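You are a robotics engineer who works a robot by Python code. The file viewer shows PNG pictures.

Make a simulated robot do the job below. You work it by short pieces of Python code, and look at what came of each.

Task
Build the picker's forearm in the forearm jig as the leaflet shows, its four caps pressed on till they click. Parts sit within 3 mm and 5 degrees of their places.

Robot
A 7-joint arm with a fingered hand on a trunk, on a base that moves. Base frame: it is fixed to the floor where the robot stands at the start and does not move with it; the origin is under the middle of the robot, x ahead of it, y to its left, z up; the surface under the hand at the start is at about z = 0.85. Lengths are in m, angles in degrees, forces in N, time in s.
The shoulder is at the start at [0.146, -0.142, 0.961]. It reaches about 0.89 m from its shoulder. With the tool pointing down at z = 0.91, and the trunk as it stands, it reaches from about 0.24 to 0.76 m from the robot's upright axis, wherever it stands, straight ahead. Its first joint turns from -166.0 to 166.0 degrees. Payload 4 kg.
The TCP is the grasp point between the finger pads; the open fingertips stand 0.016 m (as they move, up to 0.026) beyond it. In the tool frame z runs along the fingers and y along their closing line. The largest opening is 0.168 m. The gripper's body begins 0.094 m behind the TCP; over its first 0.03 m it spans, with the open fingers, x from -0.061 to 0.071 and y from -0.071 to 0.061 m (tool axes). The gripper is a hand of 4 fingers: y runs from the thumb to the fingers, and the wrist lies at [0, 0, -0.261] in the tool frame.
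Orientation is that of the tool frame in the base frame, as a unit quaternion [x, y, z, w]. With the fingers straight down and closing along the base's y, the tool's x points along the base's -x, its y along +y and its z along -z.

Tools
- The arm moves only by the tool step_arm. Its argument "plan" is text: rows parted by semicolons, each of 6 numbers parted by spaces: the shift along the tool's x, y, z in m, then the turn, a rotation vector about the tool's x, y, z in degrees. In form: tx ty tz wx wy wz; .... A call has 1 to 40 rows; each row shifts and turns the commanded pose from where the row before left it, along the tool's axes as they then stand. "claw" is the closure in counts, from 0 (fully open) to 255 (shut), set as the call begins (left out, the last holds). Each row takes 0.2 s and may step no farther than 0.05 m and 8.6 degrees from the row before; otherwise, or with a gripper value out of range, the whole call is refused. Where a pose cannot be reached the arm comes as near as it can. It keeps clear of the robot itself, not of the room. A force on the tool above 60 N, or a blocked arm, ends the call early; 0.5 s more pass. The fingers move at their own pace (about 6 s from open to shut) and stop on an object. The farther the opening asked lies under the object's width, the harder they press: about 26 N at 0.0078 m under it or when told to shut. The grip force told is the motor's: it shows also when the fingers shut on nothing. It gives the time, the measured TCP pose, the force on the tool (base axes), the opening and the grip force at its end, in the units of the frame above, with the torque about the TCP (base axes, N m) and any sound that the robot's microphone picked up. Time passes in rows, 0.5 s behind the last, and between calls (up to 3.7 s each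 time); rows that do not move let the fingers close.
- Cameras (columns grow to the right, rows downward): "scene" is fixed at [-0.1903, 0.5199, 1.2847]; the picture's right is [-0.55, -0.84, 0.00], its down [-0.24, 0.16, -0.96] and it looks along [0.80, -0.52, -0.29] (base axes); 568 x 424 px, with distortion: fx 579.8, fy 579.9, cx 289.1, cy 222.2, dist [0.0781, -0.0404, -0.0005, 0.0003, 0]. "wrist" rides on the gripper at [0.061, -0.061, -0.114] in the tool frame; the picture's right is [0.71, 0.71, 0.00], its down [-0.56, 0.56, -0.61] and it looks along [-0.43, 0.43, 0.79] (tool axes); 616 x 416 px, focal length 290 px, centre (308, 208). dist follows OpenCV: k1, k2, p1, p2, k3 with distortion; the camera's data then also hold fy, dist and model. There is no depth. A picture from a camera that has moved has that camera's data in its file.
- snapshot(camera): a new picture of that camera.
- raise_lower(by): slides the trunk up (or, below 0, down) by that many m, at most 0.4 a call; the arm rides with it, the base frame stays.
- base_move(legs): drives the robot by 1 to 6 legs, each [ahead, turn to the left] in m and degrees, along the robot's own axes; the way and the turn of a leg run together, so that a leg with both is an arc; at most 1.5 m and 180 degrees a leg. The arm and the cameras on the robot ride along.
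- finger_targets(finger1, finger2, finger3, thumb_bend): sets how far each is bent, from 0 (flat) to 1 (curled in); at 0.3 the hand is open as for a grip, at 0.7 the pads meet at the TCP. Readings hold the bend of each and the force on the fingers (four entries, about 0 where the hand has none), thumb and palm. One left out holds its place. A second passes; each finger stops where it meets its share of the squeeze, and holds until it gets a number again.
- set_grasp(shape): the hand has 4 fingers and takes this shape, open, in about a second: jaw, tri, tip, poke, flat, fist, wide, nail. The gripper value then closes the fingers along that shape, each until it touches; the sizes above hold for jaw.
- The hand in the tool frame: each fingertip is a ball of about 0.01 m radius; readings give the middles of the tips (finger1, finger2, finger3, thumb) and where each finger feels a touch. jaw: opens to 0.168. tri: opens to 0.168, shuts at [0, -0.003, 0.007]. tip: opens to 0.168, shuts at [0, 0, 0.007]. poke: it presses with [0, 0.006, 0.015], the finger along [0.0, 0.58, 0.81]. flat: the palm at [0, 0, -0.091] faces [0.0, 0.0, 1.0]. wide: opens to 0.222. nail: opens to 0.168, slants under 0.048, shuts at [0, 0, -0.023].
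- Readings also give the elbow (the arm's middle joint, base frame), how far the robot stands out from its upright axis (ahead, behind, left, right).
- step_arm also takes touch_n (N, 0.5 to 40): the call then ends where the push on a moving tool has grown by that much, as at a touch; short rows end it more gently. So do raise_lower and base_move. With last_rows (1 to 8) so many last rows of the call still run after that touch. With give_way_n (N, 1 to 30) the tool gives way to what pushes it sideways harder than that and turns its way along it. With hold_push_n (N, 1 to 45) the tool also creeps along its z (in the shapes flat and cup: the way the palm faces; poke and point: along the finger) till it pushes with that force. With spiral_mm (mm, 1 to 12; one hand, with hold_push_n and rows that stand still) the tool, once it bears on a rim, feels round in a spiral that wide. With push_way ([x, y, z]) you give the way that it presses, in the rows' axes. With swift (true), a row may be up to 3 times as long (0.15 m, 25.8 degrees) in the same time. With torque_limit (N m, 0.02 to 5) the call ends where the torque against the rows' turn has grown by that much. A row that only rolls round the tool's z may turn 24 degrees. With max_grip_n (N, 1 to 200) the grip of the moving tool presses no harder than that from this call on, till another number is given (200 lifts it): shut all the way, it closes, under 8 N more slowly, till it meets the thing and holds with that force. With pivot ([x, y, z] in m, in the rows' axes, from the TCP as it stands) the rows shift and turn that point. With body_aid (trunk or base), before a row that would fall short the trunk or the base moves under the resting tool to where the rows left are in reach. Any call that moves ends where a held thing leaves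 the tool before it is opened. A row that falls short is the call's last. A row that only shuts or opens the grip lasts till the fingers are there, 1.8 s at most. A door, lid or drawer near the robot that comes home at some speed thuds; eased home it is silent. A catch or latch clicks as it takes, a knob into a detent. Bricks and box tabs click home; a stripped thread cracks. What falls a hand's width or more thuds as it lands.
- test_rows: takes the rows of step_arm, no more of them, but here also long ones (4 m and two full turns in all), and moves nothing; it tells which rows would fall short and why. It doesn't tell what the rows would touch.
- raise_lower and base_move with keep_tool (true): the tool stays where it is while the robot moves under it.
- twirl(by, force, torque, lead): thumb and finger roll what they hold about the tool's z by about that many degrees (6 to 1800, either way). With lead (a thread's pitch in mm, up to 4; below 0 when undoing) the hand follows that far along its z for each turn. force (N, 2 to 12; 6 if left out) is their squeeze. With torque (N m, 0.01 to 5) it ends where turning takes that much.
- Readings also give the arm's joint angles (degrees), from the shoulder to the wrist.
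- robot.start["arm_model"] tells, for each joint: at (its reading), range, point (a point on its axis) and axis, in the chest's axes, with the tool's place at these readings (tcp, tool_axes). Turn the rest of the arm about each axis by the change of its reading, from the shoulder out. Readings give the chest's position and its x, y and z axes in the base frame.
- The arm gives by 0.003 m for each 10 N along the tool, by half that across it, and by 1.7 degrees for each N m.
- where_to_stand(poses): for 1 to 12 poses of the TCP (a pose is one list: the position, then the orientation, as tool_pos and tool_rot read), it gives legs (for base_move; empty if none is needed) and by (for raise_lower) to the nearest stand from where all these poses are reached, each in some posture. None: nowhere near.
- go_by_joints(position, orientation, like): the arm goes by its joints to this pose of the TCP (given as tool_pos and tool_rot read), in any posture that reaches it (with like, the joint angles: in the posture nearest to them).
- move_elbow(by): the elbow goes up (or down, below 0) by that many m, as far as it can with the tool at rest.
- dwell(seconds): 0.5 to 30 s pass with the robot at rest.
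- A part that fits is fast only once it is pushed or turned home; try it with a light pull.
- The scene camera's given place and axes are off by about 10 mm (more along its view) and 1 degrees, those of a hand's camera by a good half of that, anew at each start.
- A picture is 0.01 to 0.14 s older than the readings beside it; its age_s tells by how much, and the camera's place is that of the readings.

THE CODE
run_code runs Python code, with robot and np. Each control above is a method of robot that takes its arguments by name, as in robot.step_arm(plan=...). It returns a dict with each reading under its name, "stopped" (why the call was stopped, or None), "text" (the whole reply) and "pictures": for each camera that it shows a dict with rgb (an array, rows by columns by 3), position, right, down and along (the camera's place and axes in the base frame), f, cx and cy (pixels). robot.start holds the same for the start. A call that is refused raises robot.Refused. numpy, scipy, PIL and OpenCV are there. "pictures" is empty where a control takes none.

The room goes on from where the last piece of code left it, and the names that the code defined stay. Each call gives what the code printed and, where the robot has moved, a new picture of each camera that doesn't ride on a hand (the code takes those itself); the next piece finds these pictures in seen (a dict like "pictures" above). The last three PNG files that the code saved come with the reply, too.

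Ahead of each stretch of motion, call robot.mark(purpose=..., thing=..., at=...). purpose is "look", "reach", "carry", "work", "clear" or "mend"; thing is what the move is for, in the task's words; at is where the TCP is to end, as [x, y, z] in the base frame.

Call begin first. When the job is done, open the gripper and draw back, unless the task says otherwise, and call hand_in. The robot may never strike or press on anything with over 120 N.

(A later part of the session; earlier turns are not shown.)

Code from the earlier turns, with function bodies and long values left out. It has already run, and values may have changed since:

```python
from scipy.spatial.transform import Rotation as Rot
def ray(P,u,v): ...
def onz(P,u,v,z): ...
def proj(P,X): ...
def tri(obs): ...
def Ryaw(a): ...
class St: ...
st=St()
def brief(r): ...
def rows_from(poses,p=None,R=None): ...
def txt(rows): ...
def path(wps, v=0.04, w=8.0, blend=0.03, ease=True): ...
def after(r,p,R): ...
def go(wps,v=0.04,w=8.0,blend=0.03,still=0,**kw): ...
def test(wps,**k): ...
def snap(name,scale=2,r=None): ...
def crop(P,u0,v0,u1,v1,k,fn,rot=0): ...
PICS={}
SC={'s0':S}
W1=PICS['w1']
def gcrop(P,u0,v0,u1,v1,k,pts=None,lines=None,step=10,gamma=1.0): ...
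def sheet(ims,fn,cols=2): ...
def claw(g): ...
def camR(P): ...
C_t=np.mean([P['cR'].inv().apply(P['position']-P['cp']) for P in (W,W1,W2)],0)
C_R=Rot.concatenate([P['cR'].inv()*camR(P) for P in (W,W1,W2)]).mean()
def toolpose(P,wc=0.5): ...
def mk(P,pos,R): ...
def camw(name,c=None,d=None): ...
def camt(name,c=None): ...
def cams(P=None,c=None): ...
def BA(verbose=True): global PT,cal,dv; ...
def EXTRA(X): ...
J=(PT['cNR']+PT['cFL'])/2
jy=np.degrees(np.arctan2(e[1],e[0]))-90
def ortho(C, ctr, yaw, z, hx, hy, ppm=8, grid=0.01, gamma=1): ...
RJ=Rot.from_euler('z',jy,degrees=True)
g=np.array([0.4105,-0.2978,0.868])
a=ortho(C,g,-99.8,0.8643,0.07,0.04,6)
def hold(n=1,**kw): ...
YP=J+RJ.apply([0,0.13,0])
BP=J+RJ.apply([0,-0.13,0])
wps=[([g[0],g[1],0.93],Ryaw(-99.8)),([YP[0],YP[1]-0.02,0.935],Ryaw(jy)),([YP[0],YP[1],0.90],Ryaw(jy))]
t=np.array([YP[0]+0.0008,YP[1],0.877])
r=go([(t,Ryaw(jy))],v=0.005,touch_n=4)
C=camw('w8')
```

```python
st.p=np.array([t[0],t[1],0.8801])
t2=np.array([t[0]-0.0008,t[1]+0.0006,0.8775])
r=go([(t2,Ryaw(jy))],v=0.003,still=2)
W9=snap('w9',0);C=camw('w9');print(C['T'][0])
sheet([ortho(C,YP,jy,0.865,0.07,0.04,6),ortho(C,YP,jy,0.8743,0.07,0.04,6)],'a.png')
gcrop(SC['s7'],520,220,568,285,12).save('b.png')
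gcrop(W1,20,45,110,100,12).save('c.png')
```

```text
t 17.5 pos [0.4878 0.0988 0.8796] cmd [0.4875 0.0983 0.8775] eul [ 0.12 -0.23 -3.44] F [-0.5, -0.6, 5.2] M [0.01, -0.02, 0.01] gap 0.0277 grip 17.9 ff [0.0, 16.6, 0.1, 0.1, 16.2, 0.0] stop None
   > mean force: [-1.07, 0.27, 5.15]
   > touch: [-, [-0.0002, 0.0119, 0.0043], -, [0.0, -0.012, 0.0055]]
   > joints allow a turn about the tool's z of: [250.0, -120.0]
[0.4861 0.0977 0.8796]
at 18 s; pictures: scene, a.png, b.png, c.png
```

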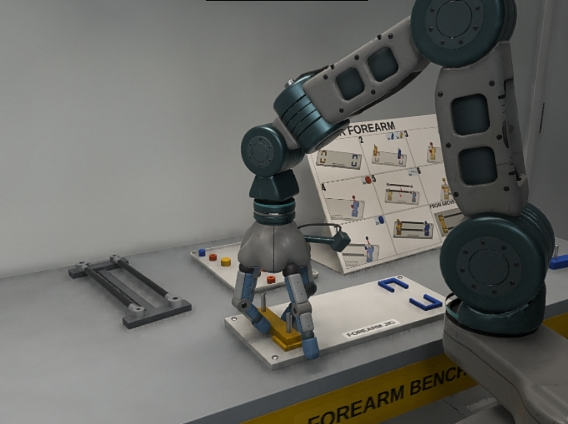

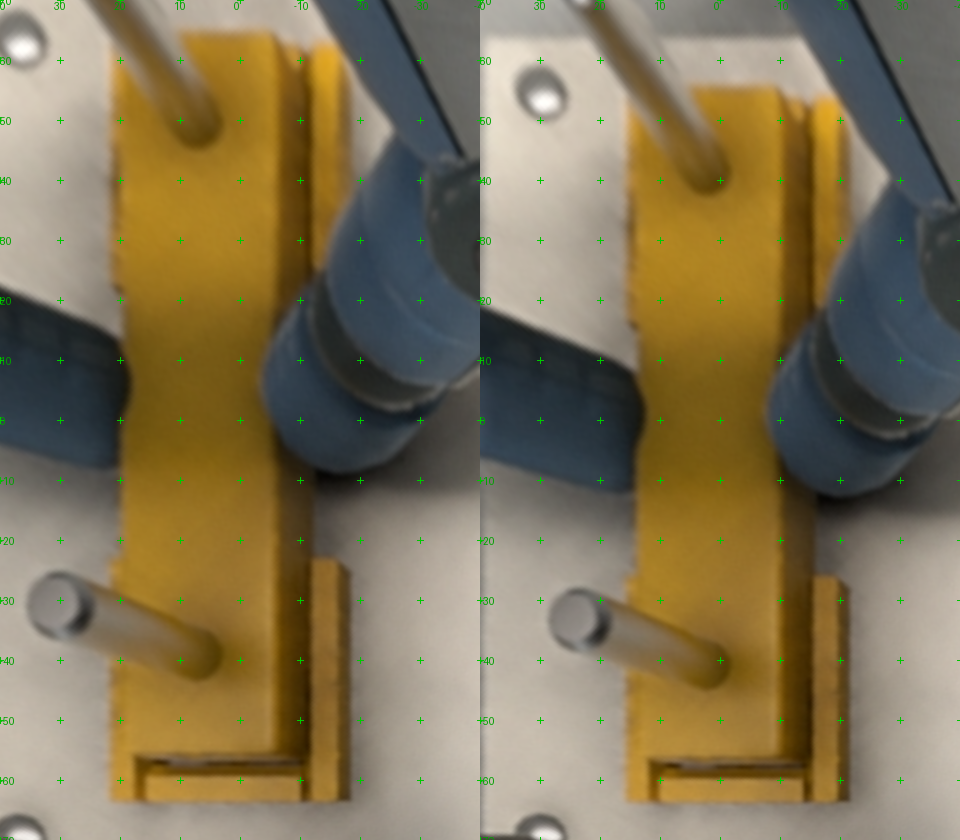

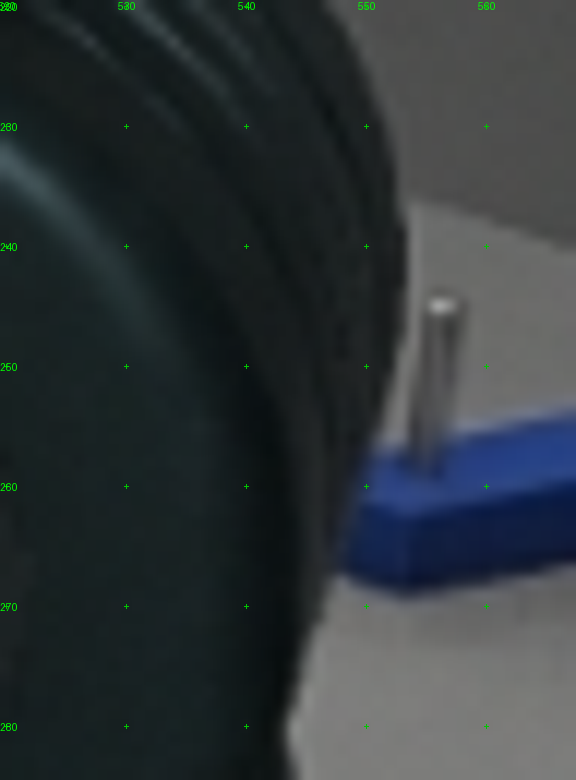

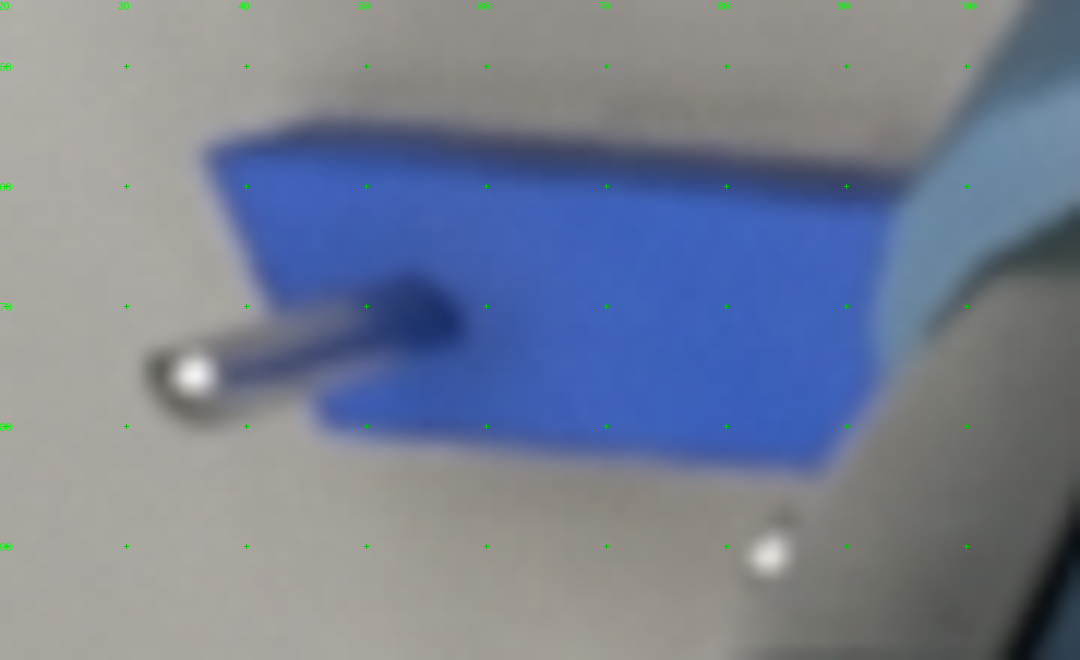

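```python
C=camw('w1')
a=np.array([onz(C,u,v,0.8643) for u,v in [(36,56.8),(46.2,80.3),(88,84.3)]]);d=a[2]-a[1];d/=np.linalg.norm(d);bb=(a[0]+a[1])/2+0.055*d
by=np.degrees(np.arctan2(d[1],d[0]))-180
print(bb,by,bb+0.04*d,onz(cams(),556.3,244.8,0.8937))
robot.mark(purpose='clear',thing='yellow crossbar',at=[t2[0],t2[1],0.94])
r=hold(1,claw=claw(0.046));W10=snap('w10',0);print(r['fingertips'])
wps=[([t2[0],t2[1],0.955],Ryaw(jy)),([0.48,-0.25,0.96],Ryaw(-55)),([bb[0],bb[1],0.95],Ryaw(by)),([bb[0],bb[1],0.918],Ryaw(by))]
test(wps)
```

```text
[ 0.4265 -0.5538  0.8643] -100.4325993600063 [ 0.4337 -0.5145  0.8643] [ 0.4324 -0.5137  0.8937]
t 19.9 pos [0.4877 0.099  0.88  ] cmd [0.4875 0.0983 0.8775] eul [ 0.   -0.11 -3.44] F [0.2, 0.2, 1.5] M [-0.01, 0.01, 0.01] gap 0.0468 grip 0.1 ff [0.0, 0.6, 0.1, 0.0, 0.0, 0.0] stop None
   > mean force: [0.13, -0.07, 0.49]
   > touch: [-, [0.0009, 0.0334, 0.0175], -, -]
   > joints allow a turn about the tool's z of: [250.0, -120.0]
[[0.1228, -0.0002, -0.0113], [0.0002, 0.0322, 0.0066], [-0.124, -0.0006, -0.0125], [0.0002, -0.0322, 0.0061]]
20 every row is in reach
fingertips at the last pose, as now bent (base frame): [[0.449, -0.433, 0.93], [0.458, -0.559, 0.911], [0.404, -0.675, 0.93], [0.395, -0.548, 0.912]]
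at 20 s; pictures: scene
```

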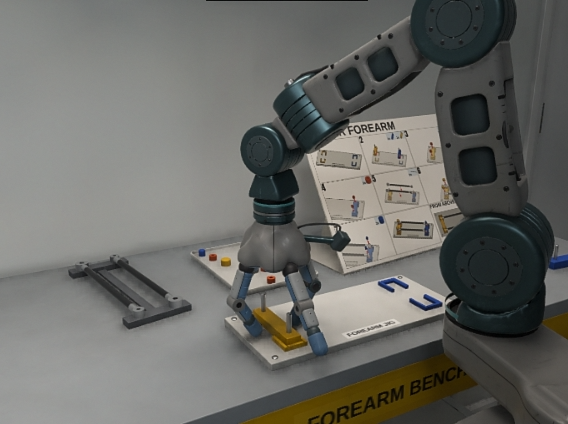

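```python
robot.mark(purpose='reach',thing='blue crossbar',at=[bb[0],bb[1],0.905])
wps[-1]=([bb[0],bb[1],0.905],Ryaw(by))
r=go(wps,v=0.04)
W11=snap('w11');C=camw('w11');print(C['T'][0])
ortho(C,bb,by,0.865,0.07,0.04,6).save('a.png')
```

```text
t 24.4 pos [ 0.4265 -0.555   0.9049] cmd [ 0.4265 -0.5538  0.905 ] eul [  -0.23   -0.1  -100.39] F [-0.4, -0.7, 1.1] M [0.04, 0.01, -0.01] gap 0.0478 grip 0.1 ff [0.0, 0.0, 0.0, 0.0, 0.1, 0.0] stop None
   > joints allow a turn about the tool's z of: [270.0, -130.0]
[ 0.4258 -0.5546  0.905 ]
at 24 s; pictures: scene, w11.png, a.png
```

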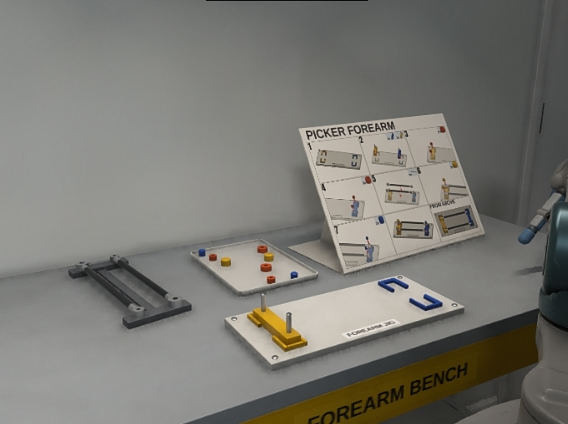

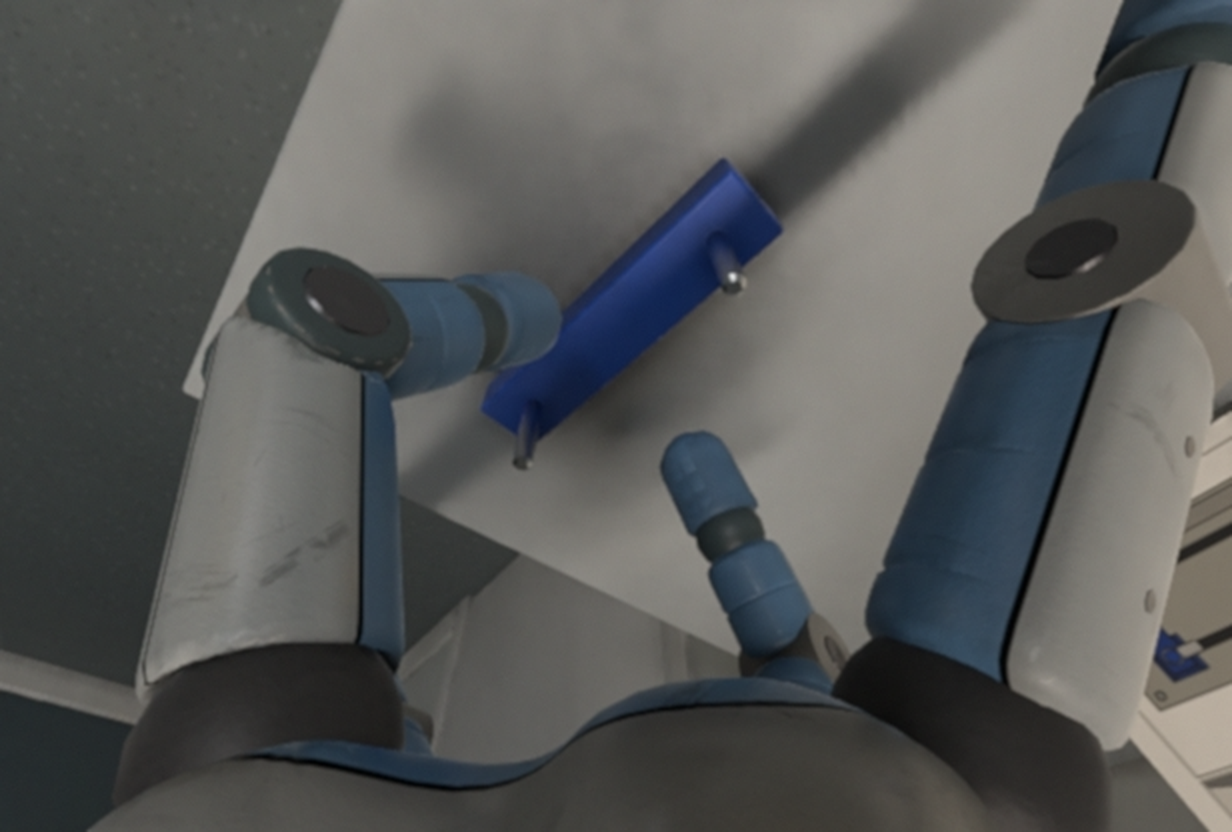

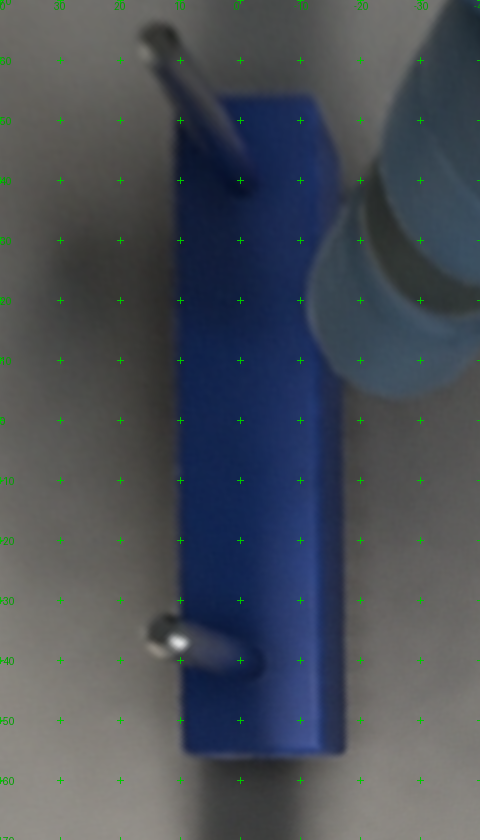

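```python
SC['s11']=seen['scene']; crop(seen['scene'],290,105,500,285,7,'b.png')
g=bb+Rot.from_euler('z',by,degrees=True).apply([-0.0007,-0.0012,0]);g[2]=0.8685;gy=by+0.8
robot.mark(purpose='reach',thing='blue crossbar',at=g.tolist())
r=go([(g,Ryaw(gy))],v=0.01,touch_n=5,claw=claw(0.036))
if not r['stopped']:
    r=hold(1,claw=claw(0.012),max_grip_n=18);print(r['fingertips'])
    ff=r['finger forces']
    if 0.022<r['finger_gap']<0.03 and min(ff[1],ff[4])>10:
        robot.mark(purpose='carry',thing='blue crossbar',at=[BP[0],BP[1],0.90])
        r=go([([g[0],g[1],0.93],Ryaw(gy)),([BP[0],BP[1]-0.02,0.935],Ryaw(jy)),([BP[0],BP[1],0.90],Ryaw(jy))],v=0.03)
W12=snap('w12');C=camw('w12');print(C['T'][0])
sheet([ortho(C,BP,jy,0.866,0.07,0.04,6),ortho(C,BP,jy,C['T'][0][2]-0.0035,0.07,0.04,6)],'a.png')
```

```text
t 26.3 pos [ 0.4243 -0.5513  0.8685] cmd [ 0.4254 -0.5529  0.8685] eul [ -0.16  -0.01 -99.41] F [1.0, 0.4, 0.7] M [0.0, -0.02, 0.01] gap 0.0368 grip 0.1 ff [0.0, 0.0, 0.1, 0.0, 0.0, 0.0] stop None
   > joints allow a turn about the tool's z of: [280.0, -130.0]
t 27.4 pos [ 0.4244 -0.5515  0.8683] cmd [ 0.4254 -0.5529  0.8685] eul [ -0.16  -0.01 -99.41] F [-0.9, 0.6, 0.9] M [0.01, 0.03, 0.0] gap 0.023 grip 17.8 ff [0.1, 15.8, 0.0, 0.0, 15.7, 0.0] stop None
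   > mean force: [-0.01, 0.05, 0.22]
   > touch: [-, [0.0001, 0.0113, 0.0062], -, [0.0003, -0.0121, 0.005]]
   > joints allow a turn about the tool's z of: [280.0, -130.0]
[[0.1129, 0.0003, -0.0043], [0.0002, 0.0178, 0.0064], [-0.1138, -0.0002, -0.0057], [0.0004, -0.0186, 0.0053]]
t 31.1 pos [ 0.4735 -0.1648  0.9007] cmd [ 0.4711 -0.1618  0.9   ] eul [ 0.23  0.01 -3.55] F [-0.5, -0.9, -0.5] M [0.01, 0.03, 0.0] gap 0.023 grip 18.2 ff [0.0, 15.9, 0.0, 0.1, 15.8, 0.1] stop None
   > touch: [-, [-0.0004, 0.0119, 0.0056], -, [0.0002, -0.0117, 0.0053]]
   > joints allow a turn about the tool's z of: [290.0, -80.0]
[ 0.4732 -0.1648  0.899 ]
at 31 s; pictures: scene, b.png, w12.png, a.png
```

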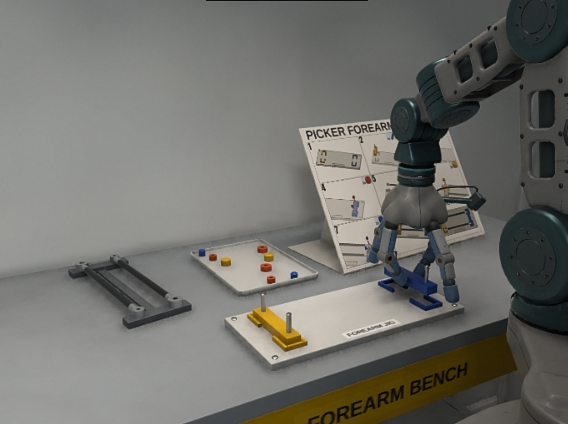

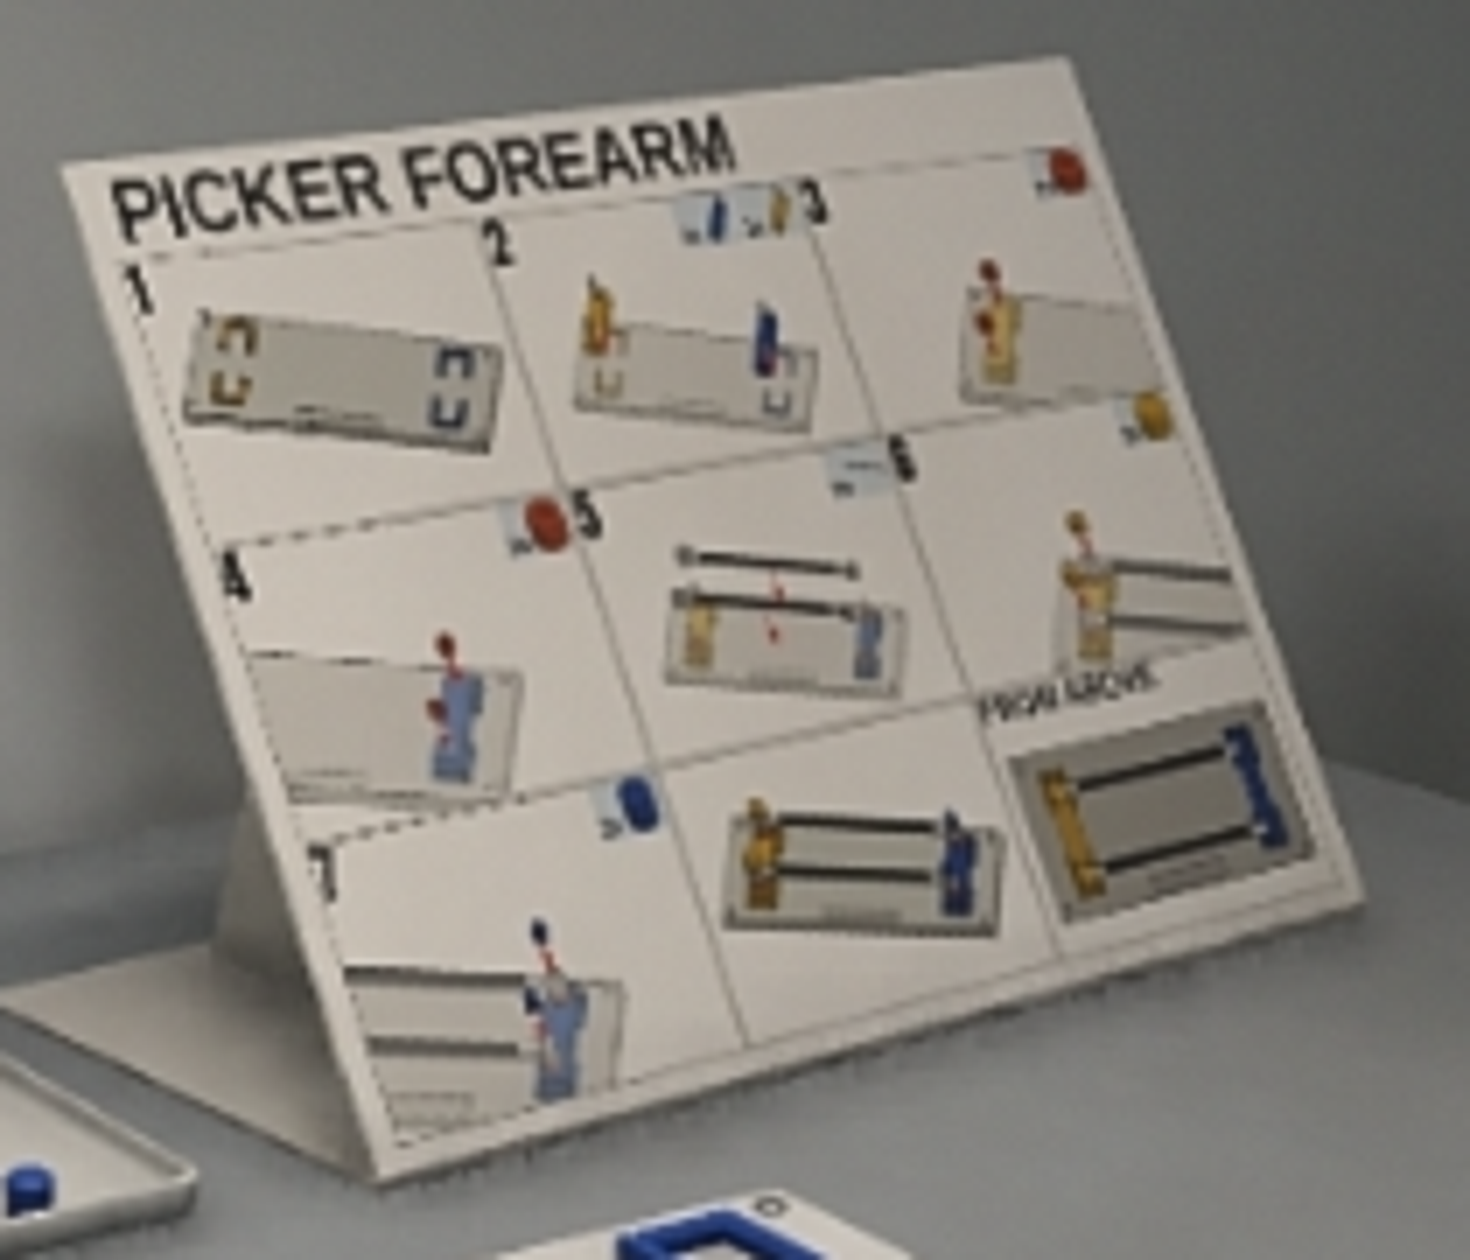

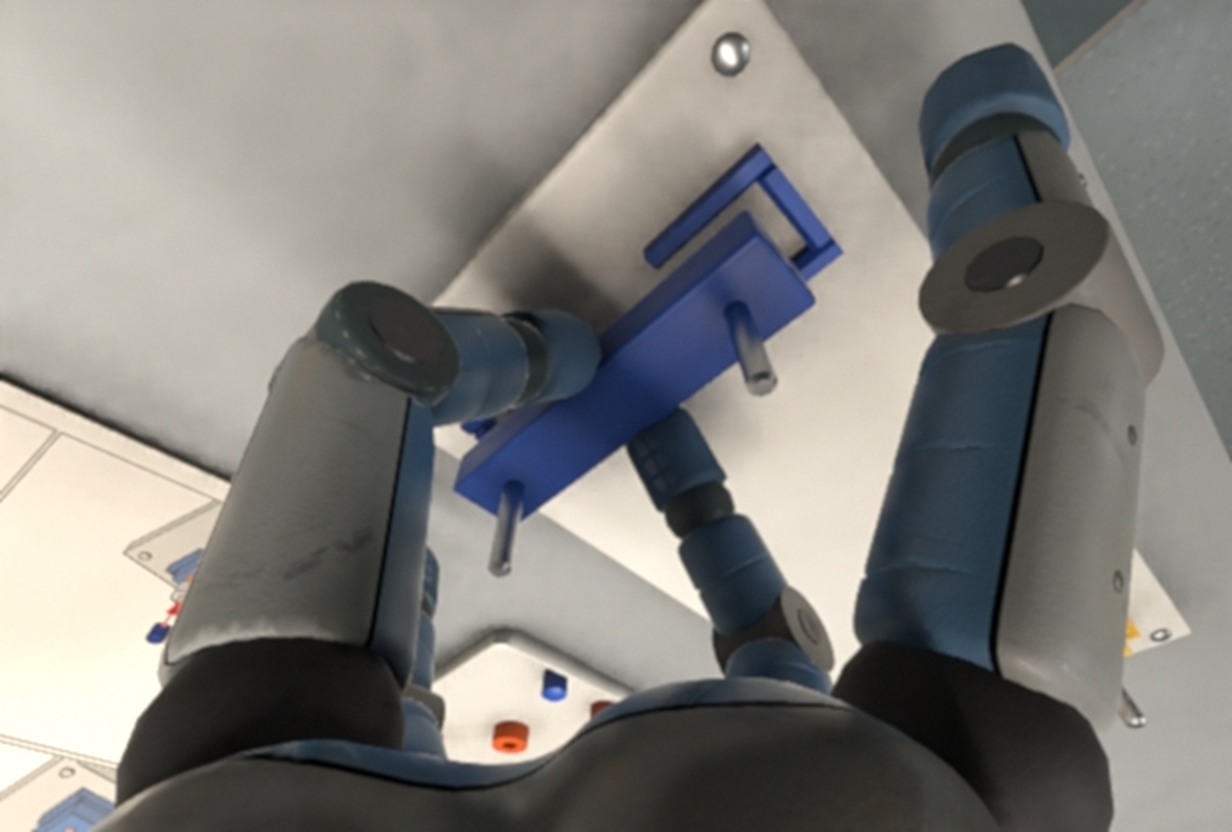

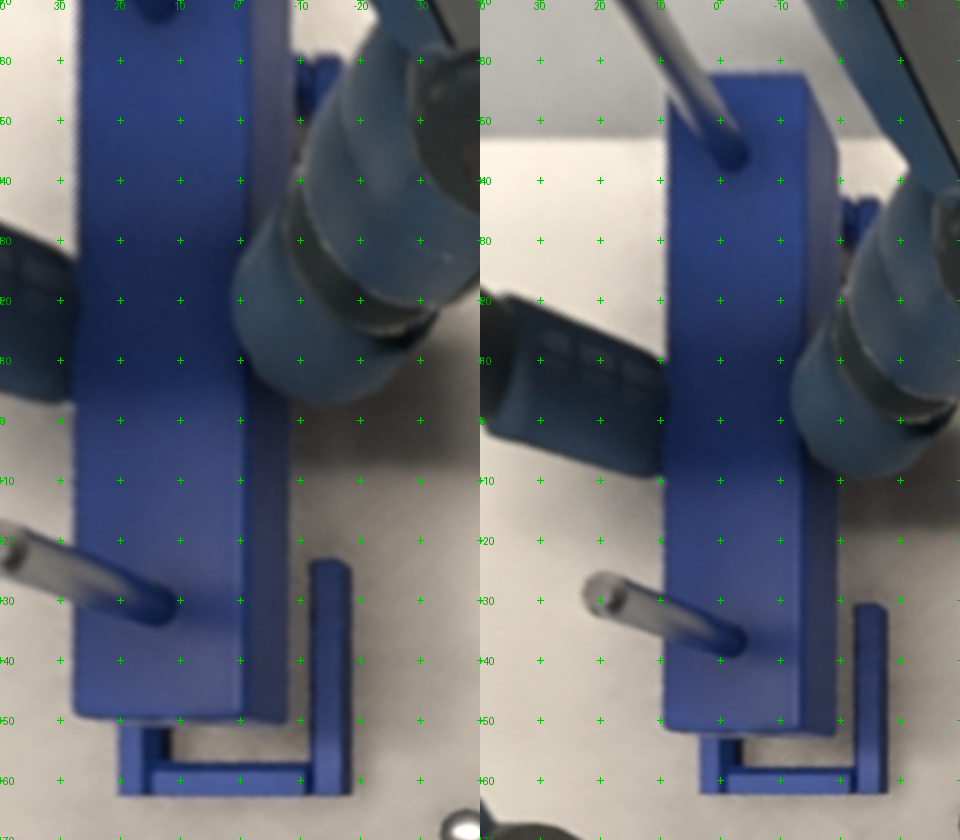

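```python
print(st.last['robot x, y, heading'],st.last['chest position'])
def toolpose(P,wc=0.4):
    R=camR(P)*C_R.inv(); p=P['position']-R.apply(C_t)
    return p*(1-wc)+wc*P['tp'], R*Rot.from_rotvec(wc*(R.inv()*P['tR']).as_rotvec())
def sync(name):
    st.p,st.R=toolpose(PICS[name])
sync('w12');print(st.p)
t=st.p+RJ.apply([-0.0031,0.0038,0]);t[2]=0.878
robot.mark(purpose='carry',thing='blue crossbar',at=t.tolist())
r=go([([t[0],t[1],0.891],Ryaw(-3.2)),(t,Ryaw(-3.2))],v=0.005,blend=0.003,touch_n=5)
W13=snap('w13');C=camw('w13');print(C['T'][0])
sheet([ortho(C,BP,jy,0.866,0.07,0.04,6),ortho(C,BP,jy,0.876,0.07,0.04,6)],'a.png')
```

```text
[0.0027, -0.0013, -0.2] [0.0007, -0.0002, 1.0404]
[ 0.4733 -0.1648  0.8997]
t 32.8 pos [ 0.4691 -0.1597  0.8842] cmd [ 0.4691 -0.1597  0.8842] eul [ 0.23  0.01 -3.09] F [0.7, -2.2, -1.8] M [-0.01, -0.04, 0.0] gap 0.0227 grip 17.6 ff [0.0, 15.7, 0.0, 0.1, 17.5, 0.0] stop stopped in row 5: the force on the tool changed by as much as was asked; the commanded pose now lies on the row's line, as far along as the tool got
   > touch: [-, [0.0004, 0.011, 0.0059], -, [-0.0007, -0.0133, 0.0049]]
   > joints allow a turn about the tool's z of: [290.0, -80.0]
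   > stopped in row 5: the force on the tool changed by as much as was asked; the commanded pose now lies on the row's line, as far along as the tool got
[ 0.4691 -0.1604  0.8844]
at 33 s; pictures: scene, w13.png, a.png
```

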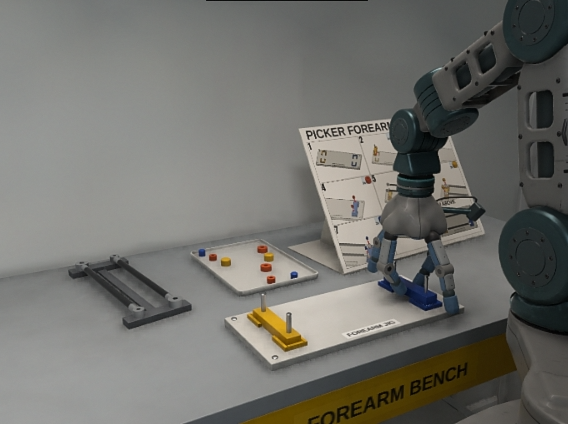

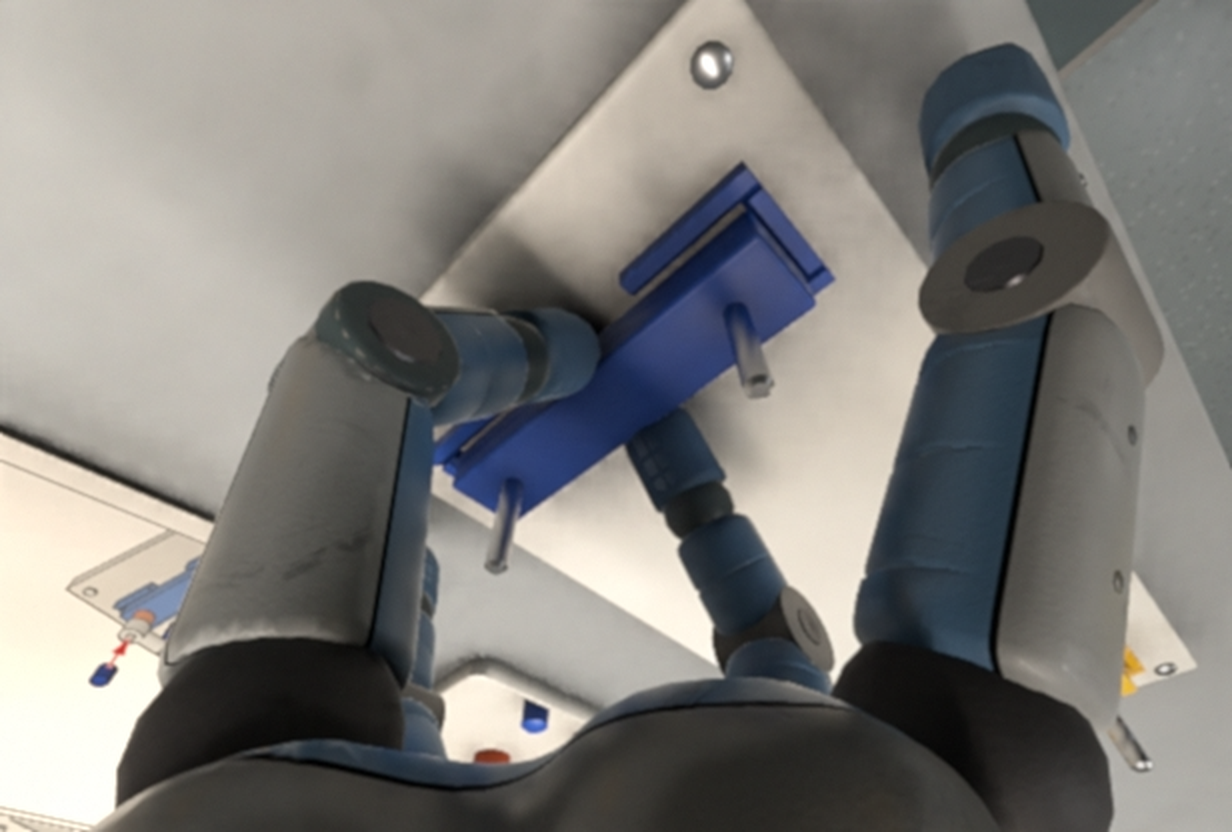

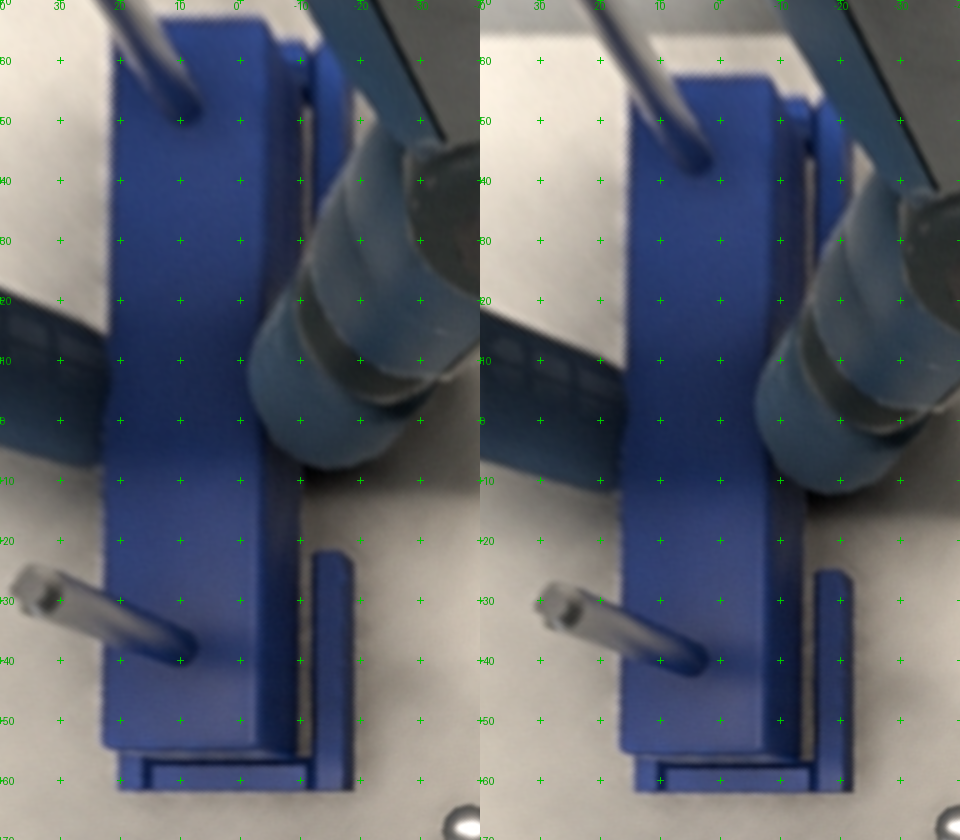

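```python
t=st.p+[0.0007,-0.0009,0];t[2]=0.8783
r=go([(t,st.R)],v=0.003,still=2)
W14=snap('w14');C=camw('w14');print(C['T'][0])
sheet([ortho(C,BP,jy,0.866,0.07,0.04,6),ortho(C,BP,jy,0.876,0.07,0.04,6)],'a.png')
```

```text
t 33.9 pos [ 0.4694 -0.1582  0.881 ] cmd [ 0.4698 -0.1606  0.8783] eul [-0.11 -0.12 -3.21] F [1.4, -2.5, 7.5] M [-0.04, 0.02, -0.01] gap 0.0228 grip 17.5 ff [0.1, 16.9, 0.1, 0.0, 19.4, 0.0] stop None
   > mean force: [1.67, -2.49, 6.9]
   > touch: [-, [0.0002, 0.0108, 0.0064], -, [-0.0007, -0.0131, 0.005]]
   > joints allow a turn about the tool's z of: [290.0, -80.0]
[ 0.4691 -0.1587  0.8811]
at 34 s; pictures: scene, w14.png, a.png
```

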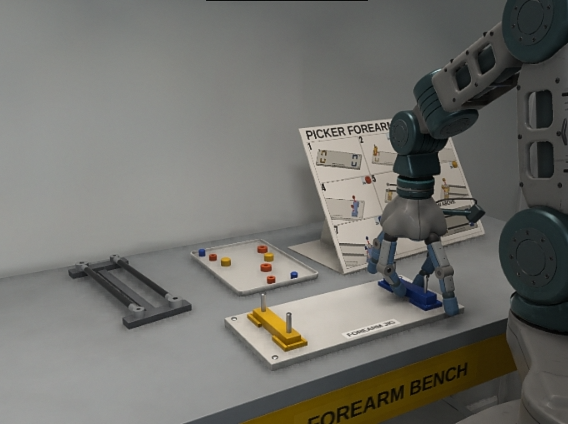

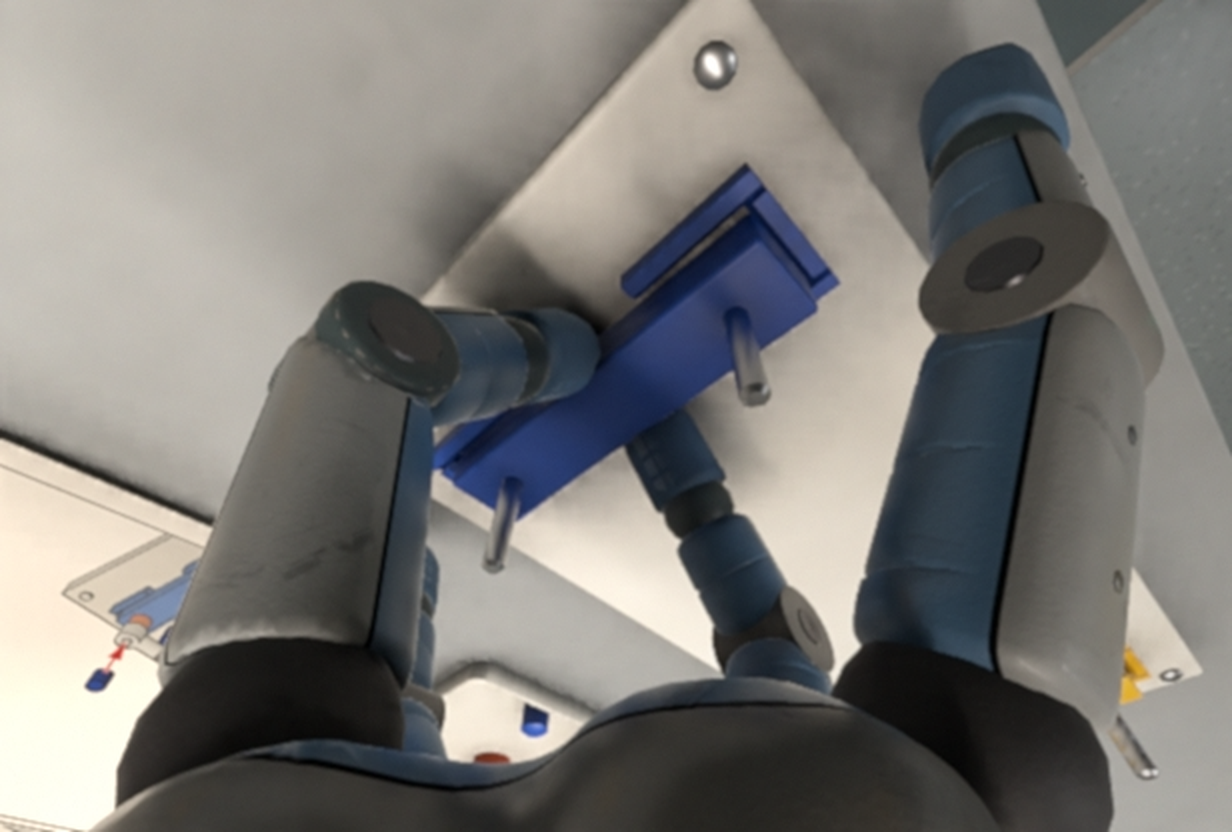

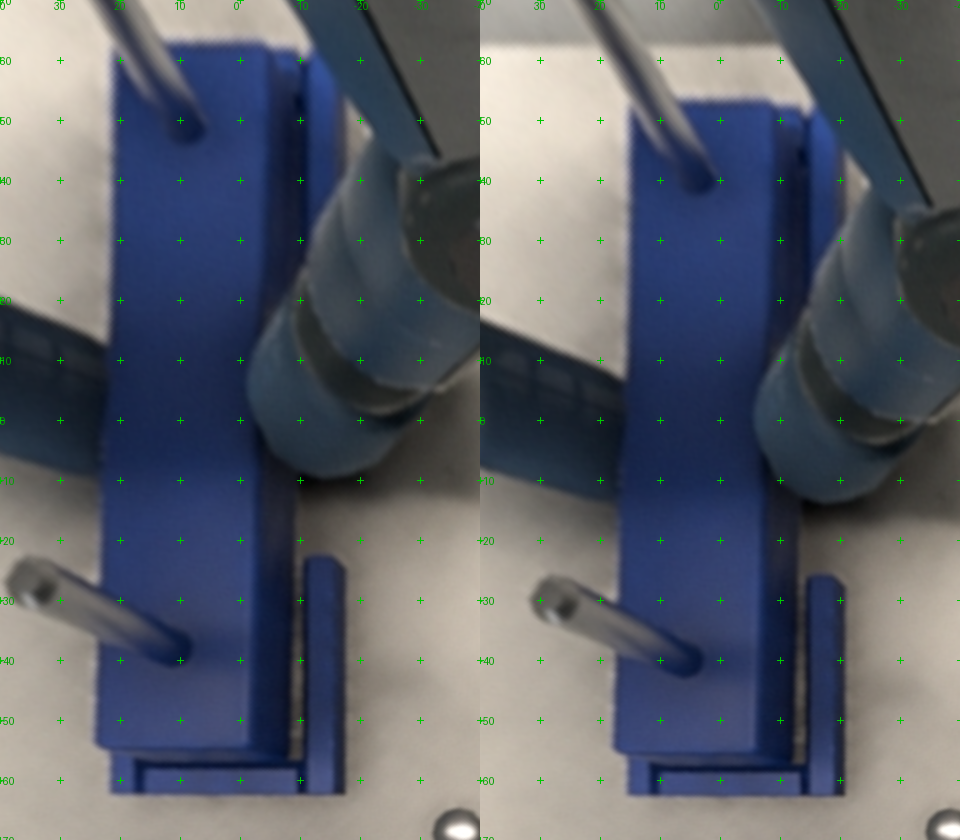

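```python
t=st.p+[0.0011,-0.0010,0]
r=go([(t,st.R)],v=0.003,still=2)
W15=snap('w15');C=camw('w15');print(C['T'][0])
sheet([ortho(C,BP,jy,0.866,0.07,0.04,6),ortho(C,BP,jy,0.876,0.07,0.04,6)],'a.png')
```

```text
t 34.6 pos [ 0.4702 -0.1586  0.8786] cmd [ 0.4709 -0.1616  0.8783] eul [ 0.11  0.12 -3.09] F [-0.4, 0.1, 1.3] M [-0.02, -0.03, 0.01] gap 0.0227 grip 18.1 ff [0.0, 16.7, 0.1, 0.0, 17.3, 0.1] stop None
   > mean force: [-0.23, -1.13, 1.67]
   > touch: [-, [-0.0004, 0.011, 0.0066], -, [-0.0005, -0.0133, 0.0044]]
   > joints allow a turn about the tool's z of: [290.0, -80.0]
[ 0.4693 -0.1589  0.8791]
at 35 s; pictures: scene, w15.png, a.png
```

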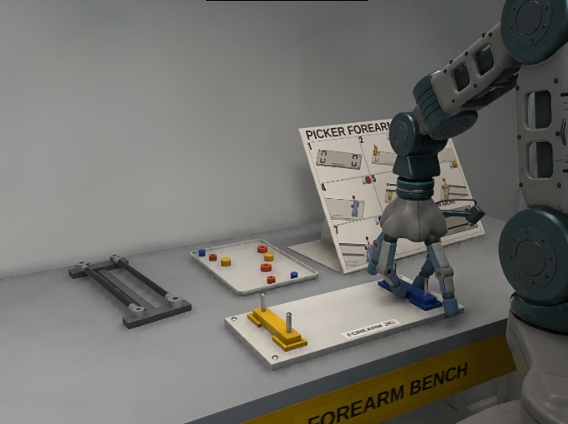

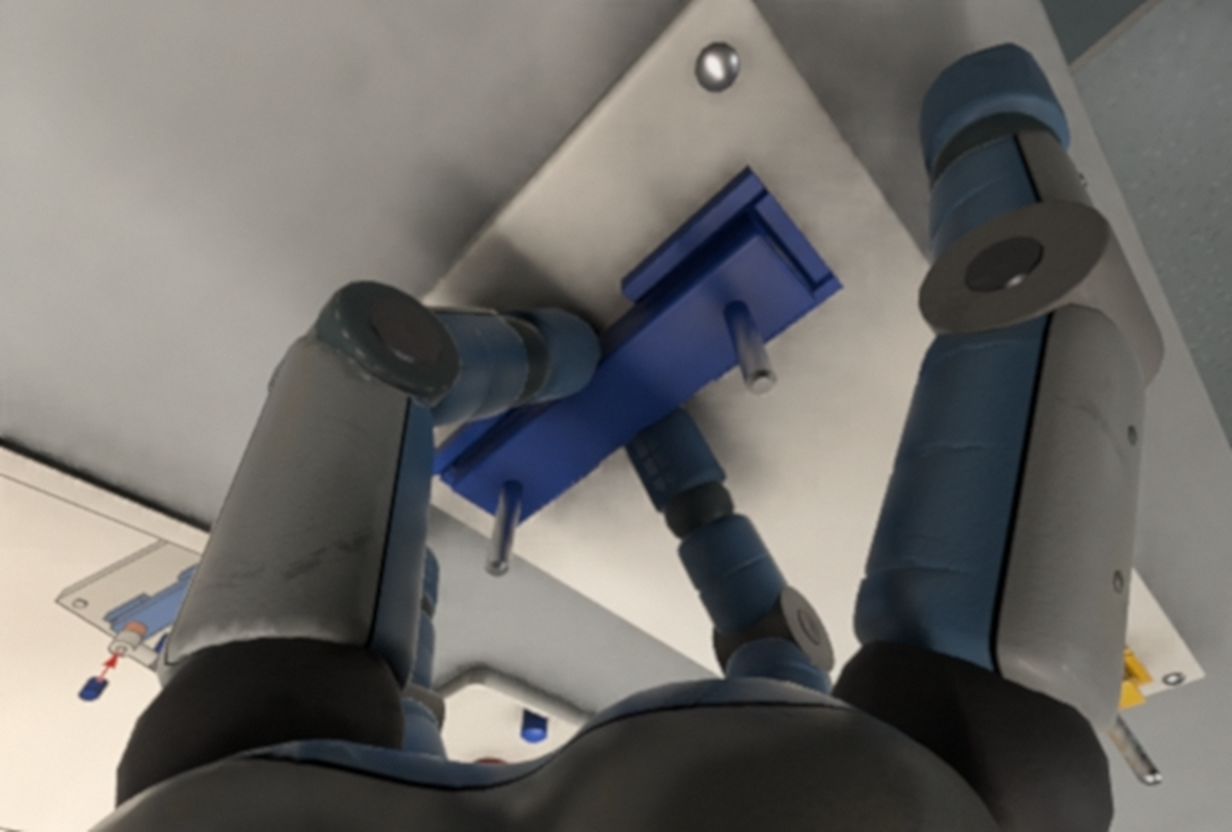

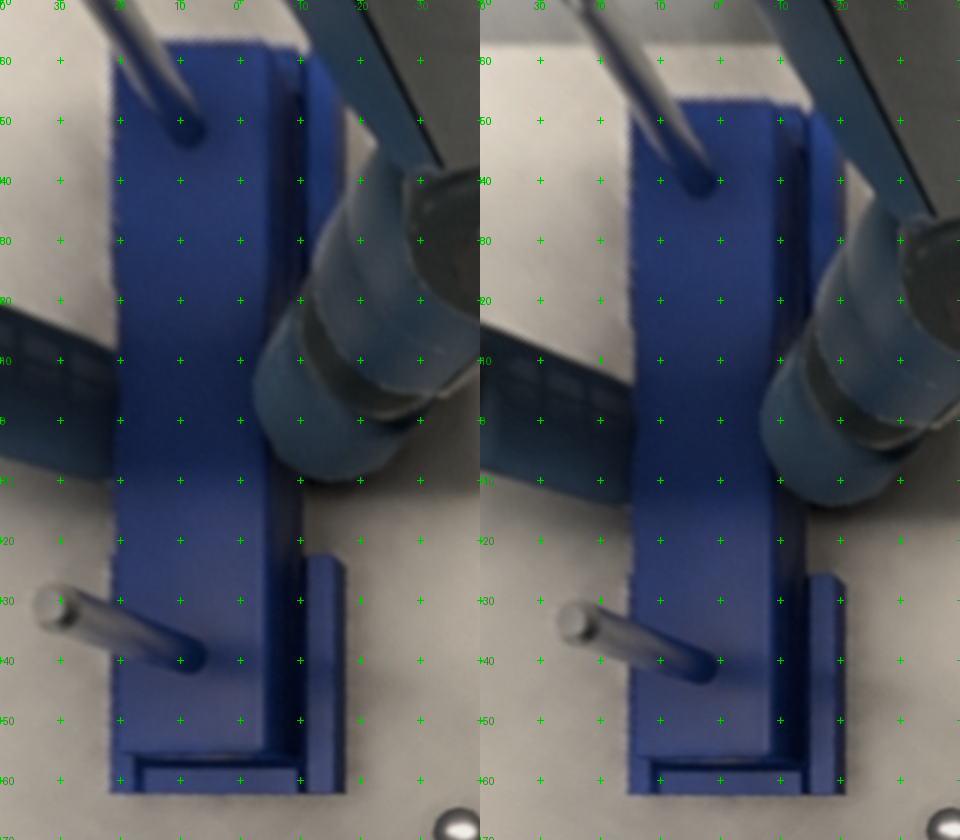

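```python
robot.mark(purpose='clear',thing='blue crossbar',at=[t[0],t[1],0.883])
r=go([(st.p+[0,0,0.0008],st.R)],still=1,claw=claw(0.04));W16=snap('w16',0)
S11=SC['s11']
gcrop(S11,185,232,325,300,11).save('a.png')
gcrop(S11,60,245,200,335,11,gamma=0.7).save('b.png')
gcrop(SC['s7'],400,250,568,424,6,gamma=0.7).save('c.png')
```

```text
t 36.1 pos [ 0.4706 -0.1585  0.8788] cmd [ 0.4709 -0.1616  0.8791] eul [ 0.11  0.12 -3.09] F [0.9, 0.9, -0.1] M [0.01, -0.02, -0.01] gap 0.0417 grip 0.1 ff [0.1, 0.0, 0.0, 0.1, 0.5, 0.0] stop None
   > touch: [-, -, -, [-0.0007, -0.031, 0.0174]]
   > joints allow a turn about the tool's z of: [290.0, -80.0]
at 36 s; pictures: scene, a.png, b.png, c.png
```

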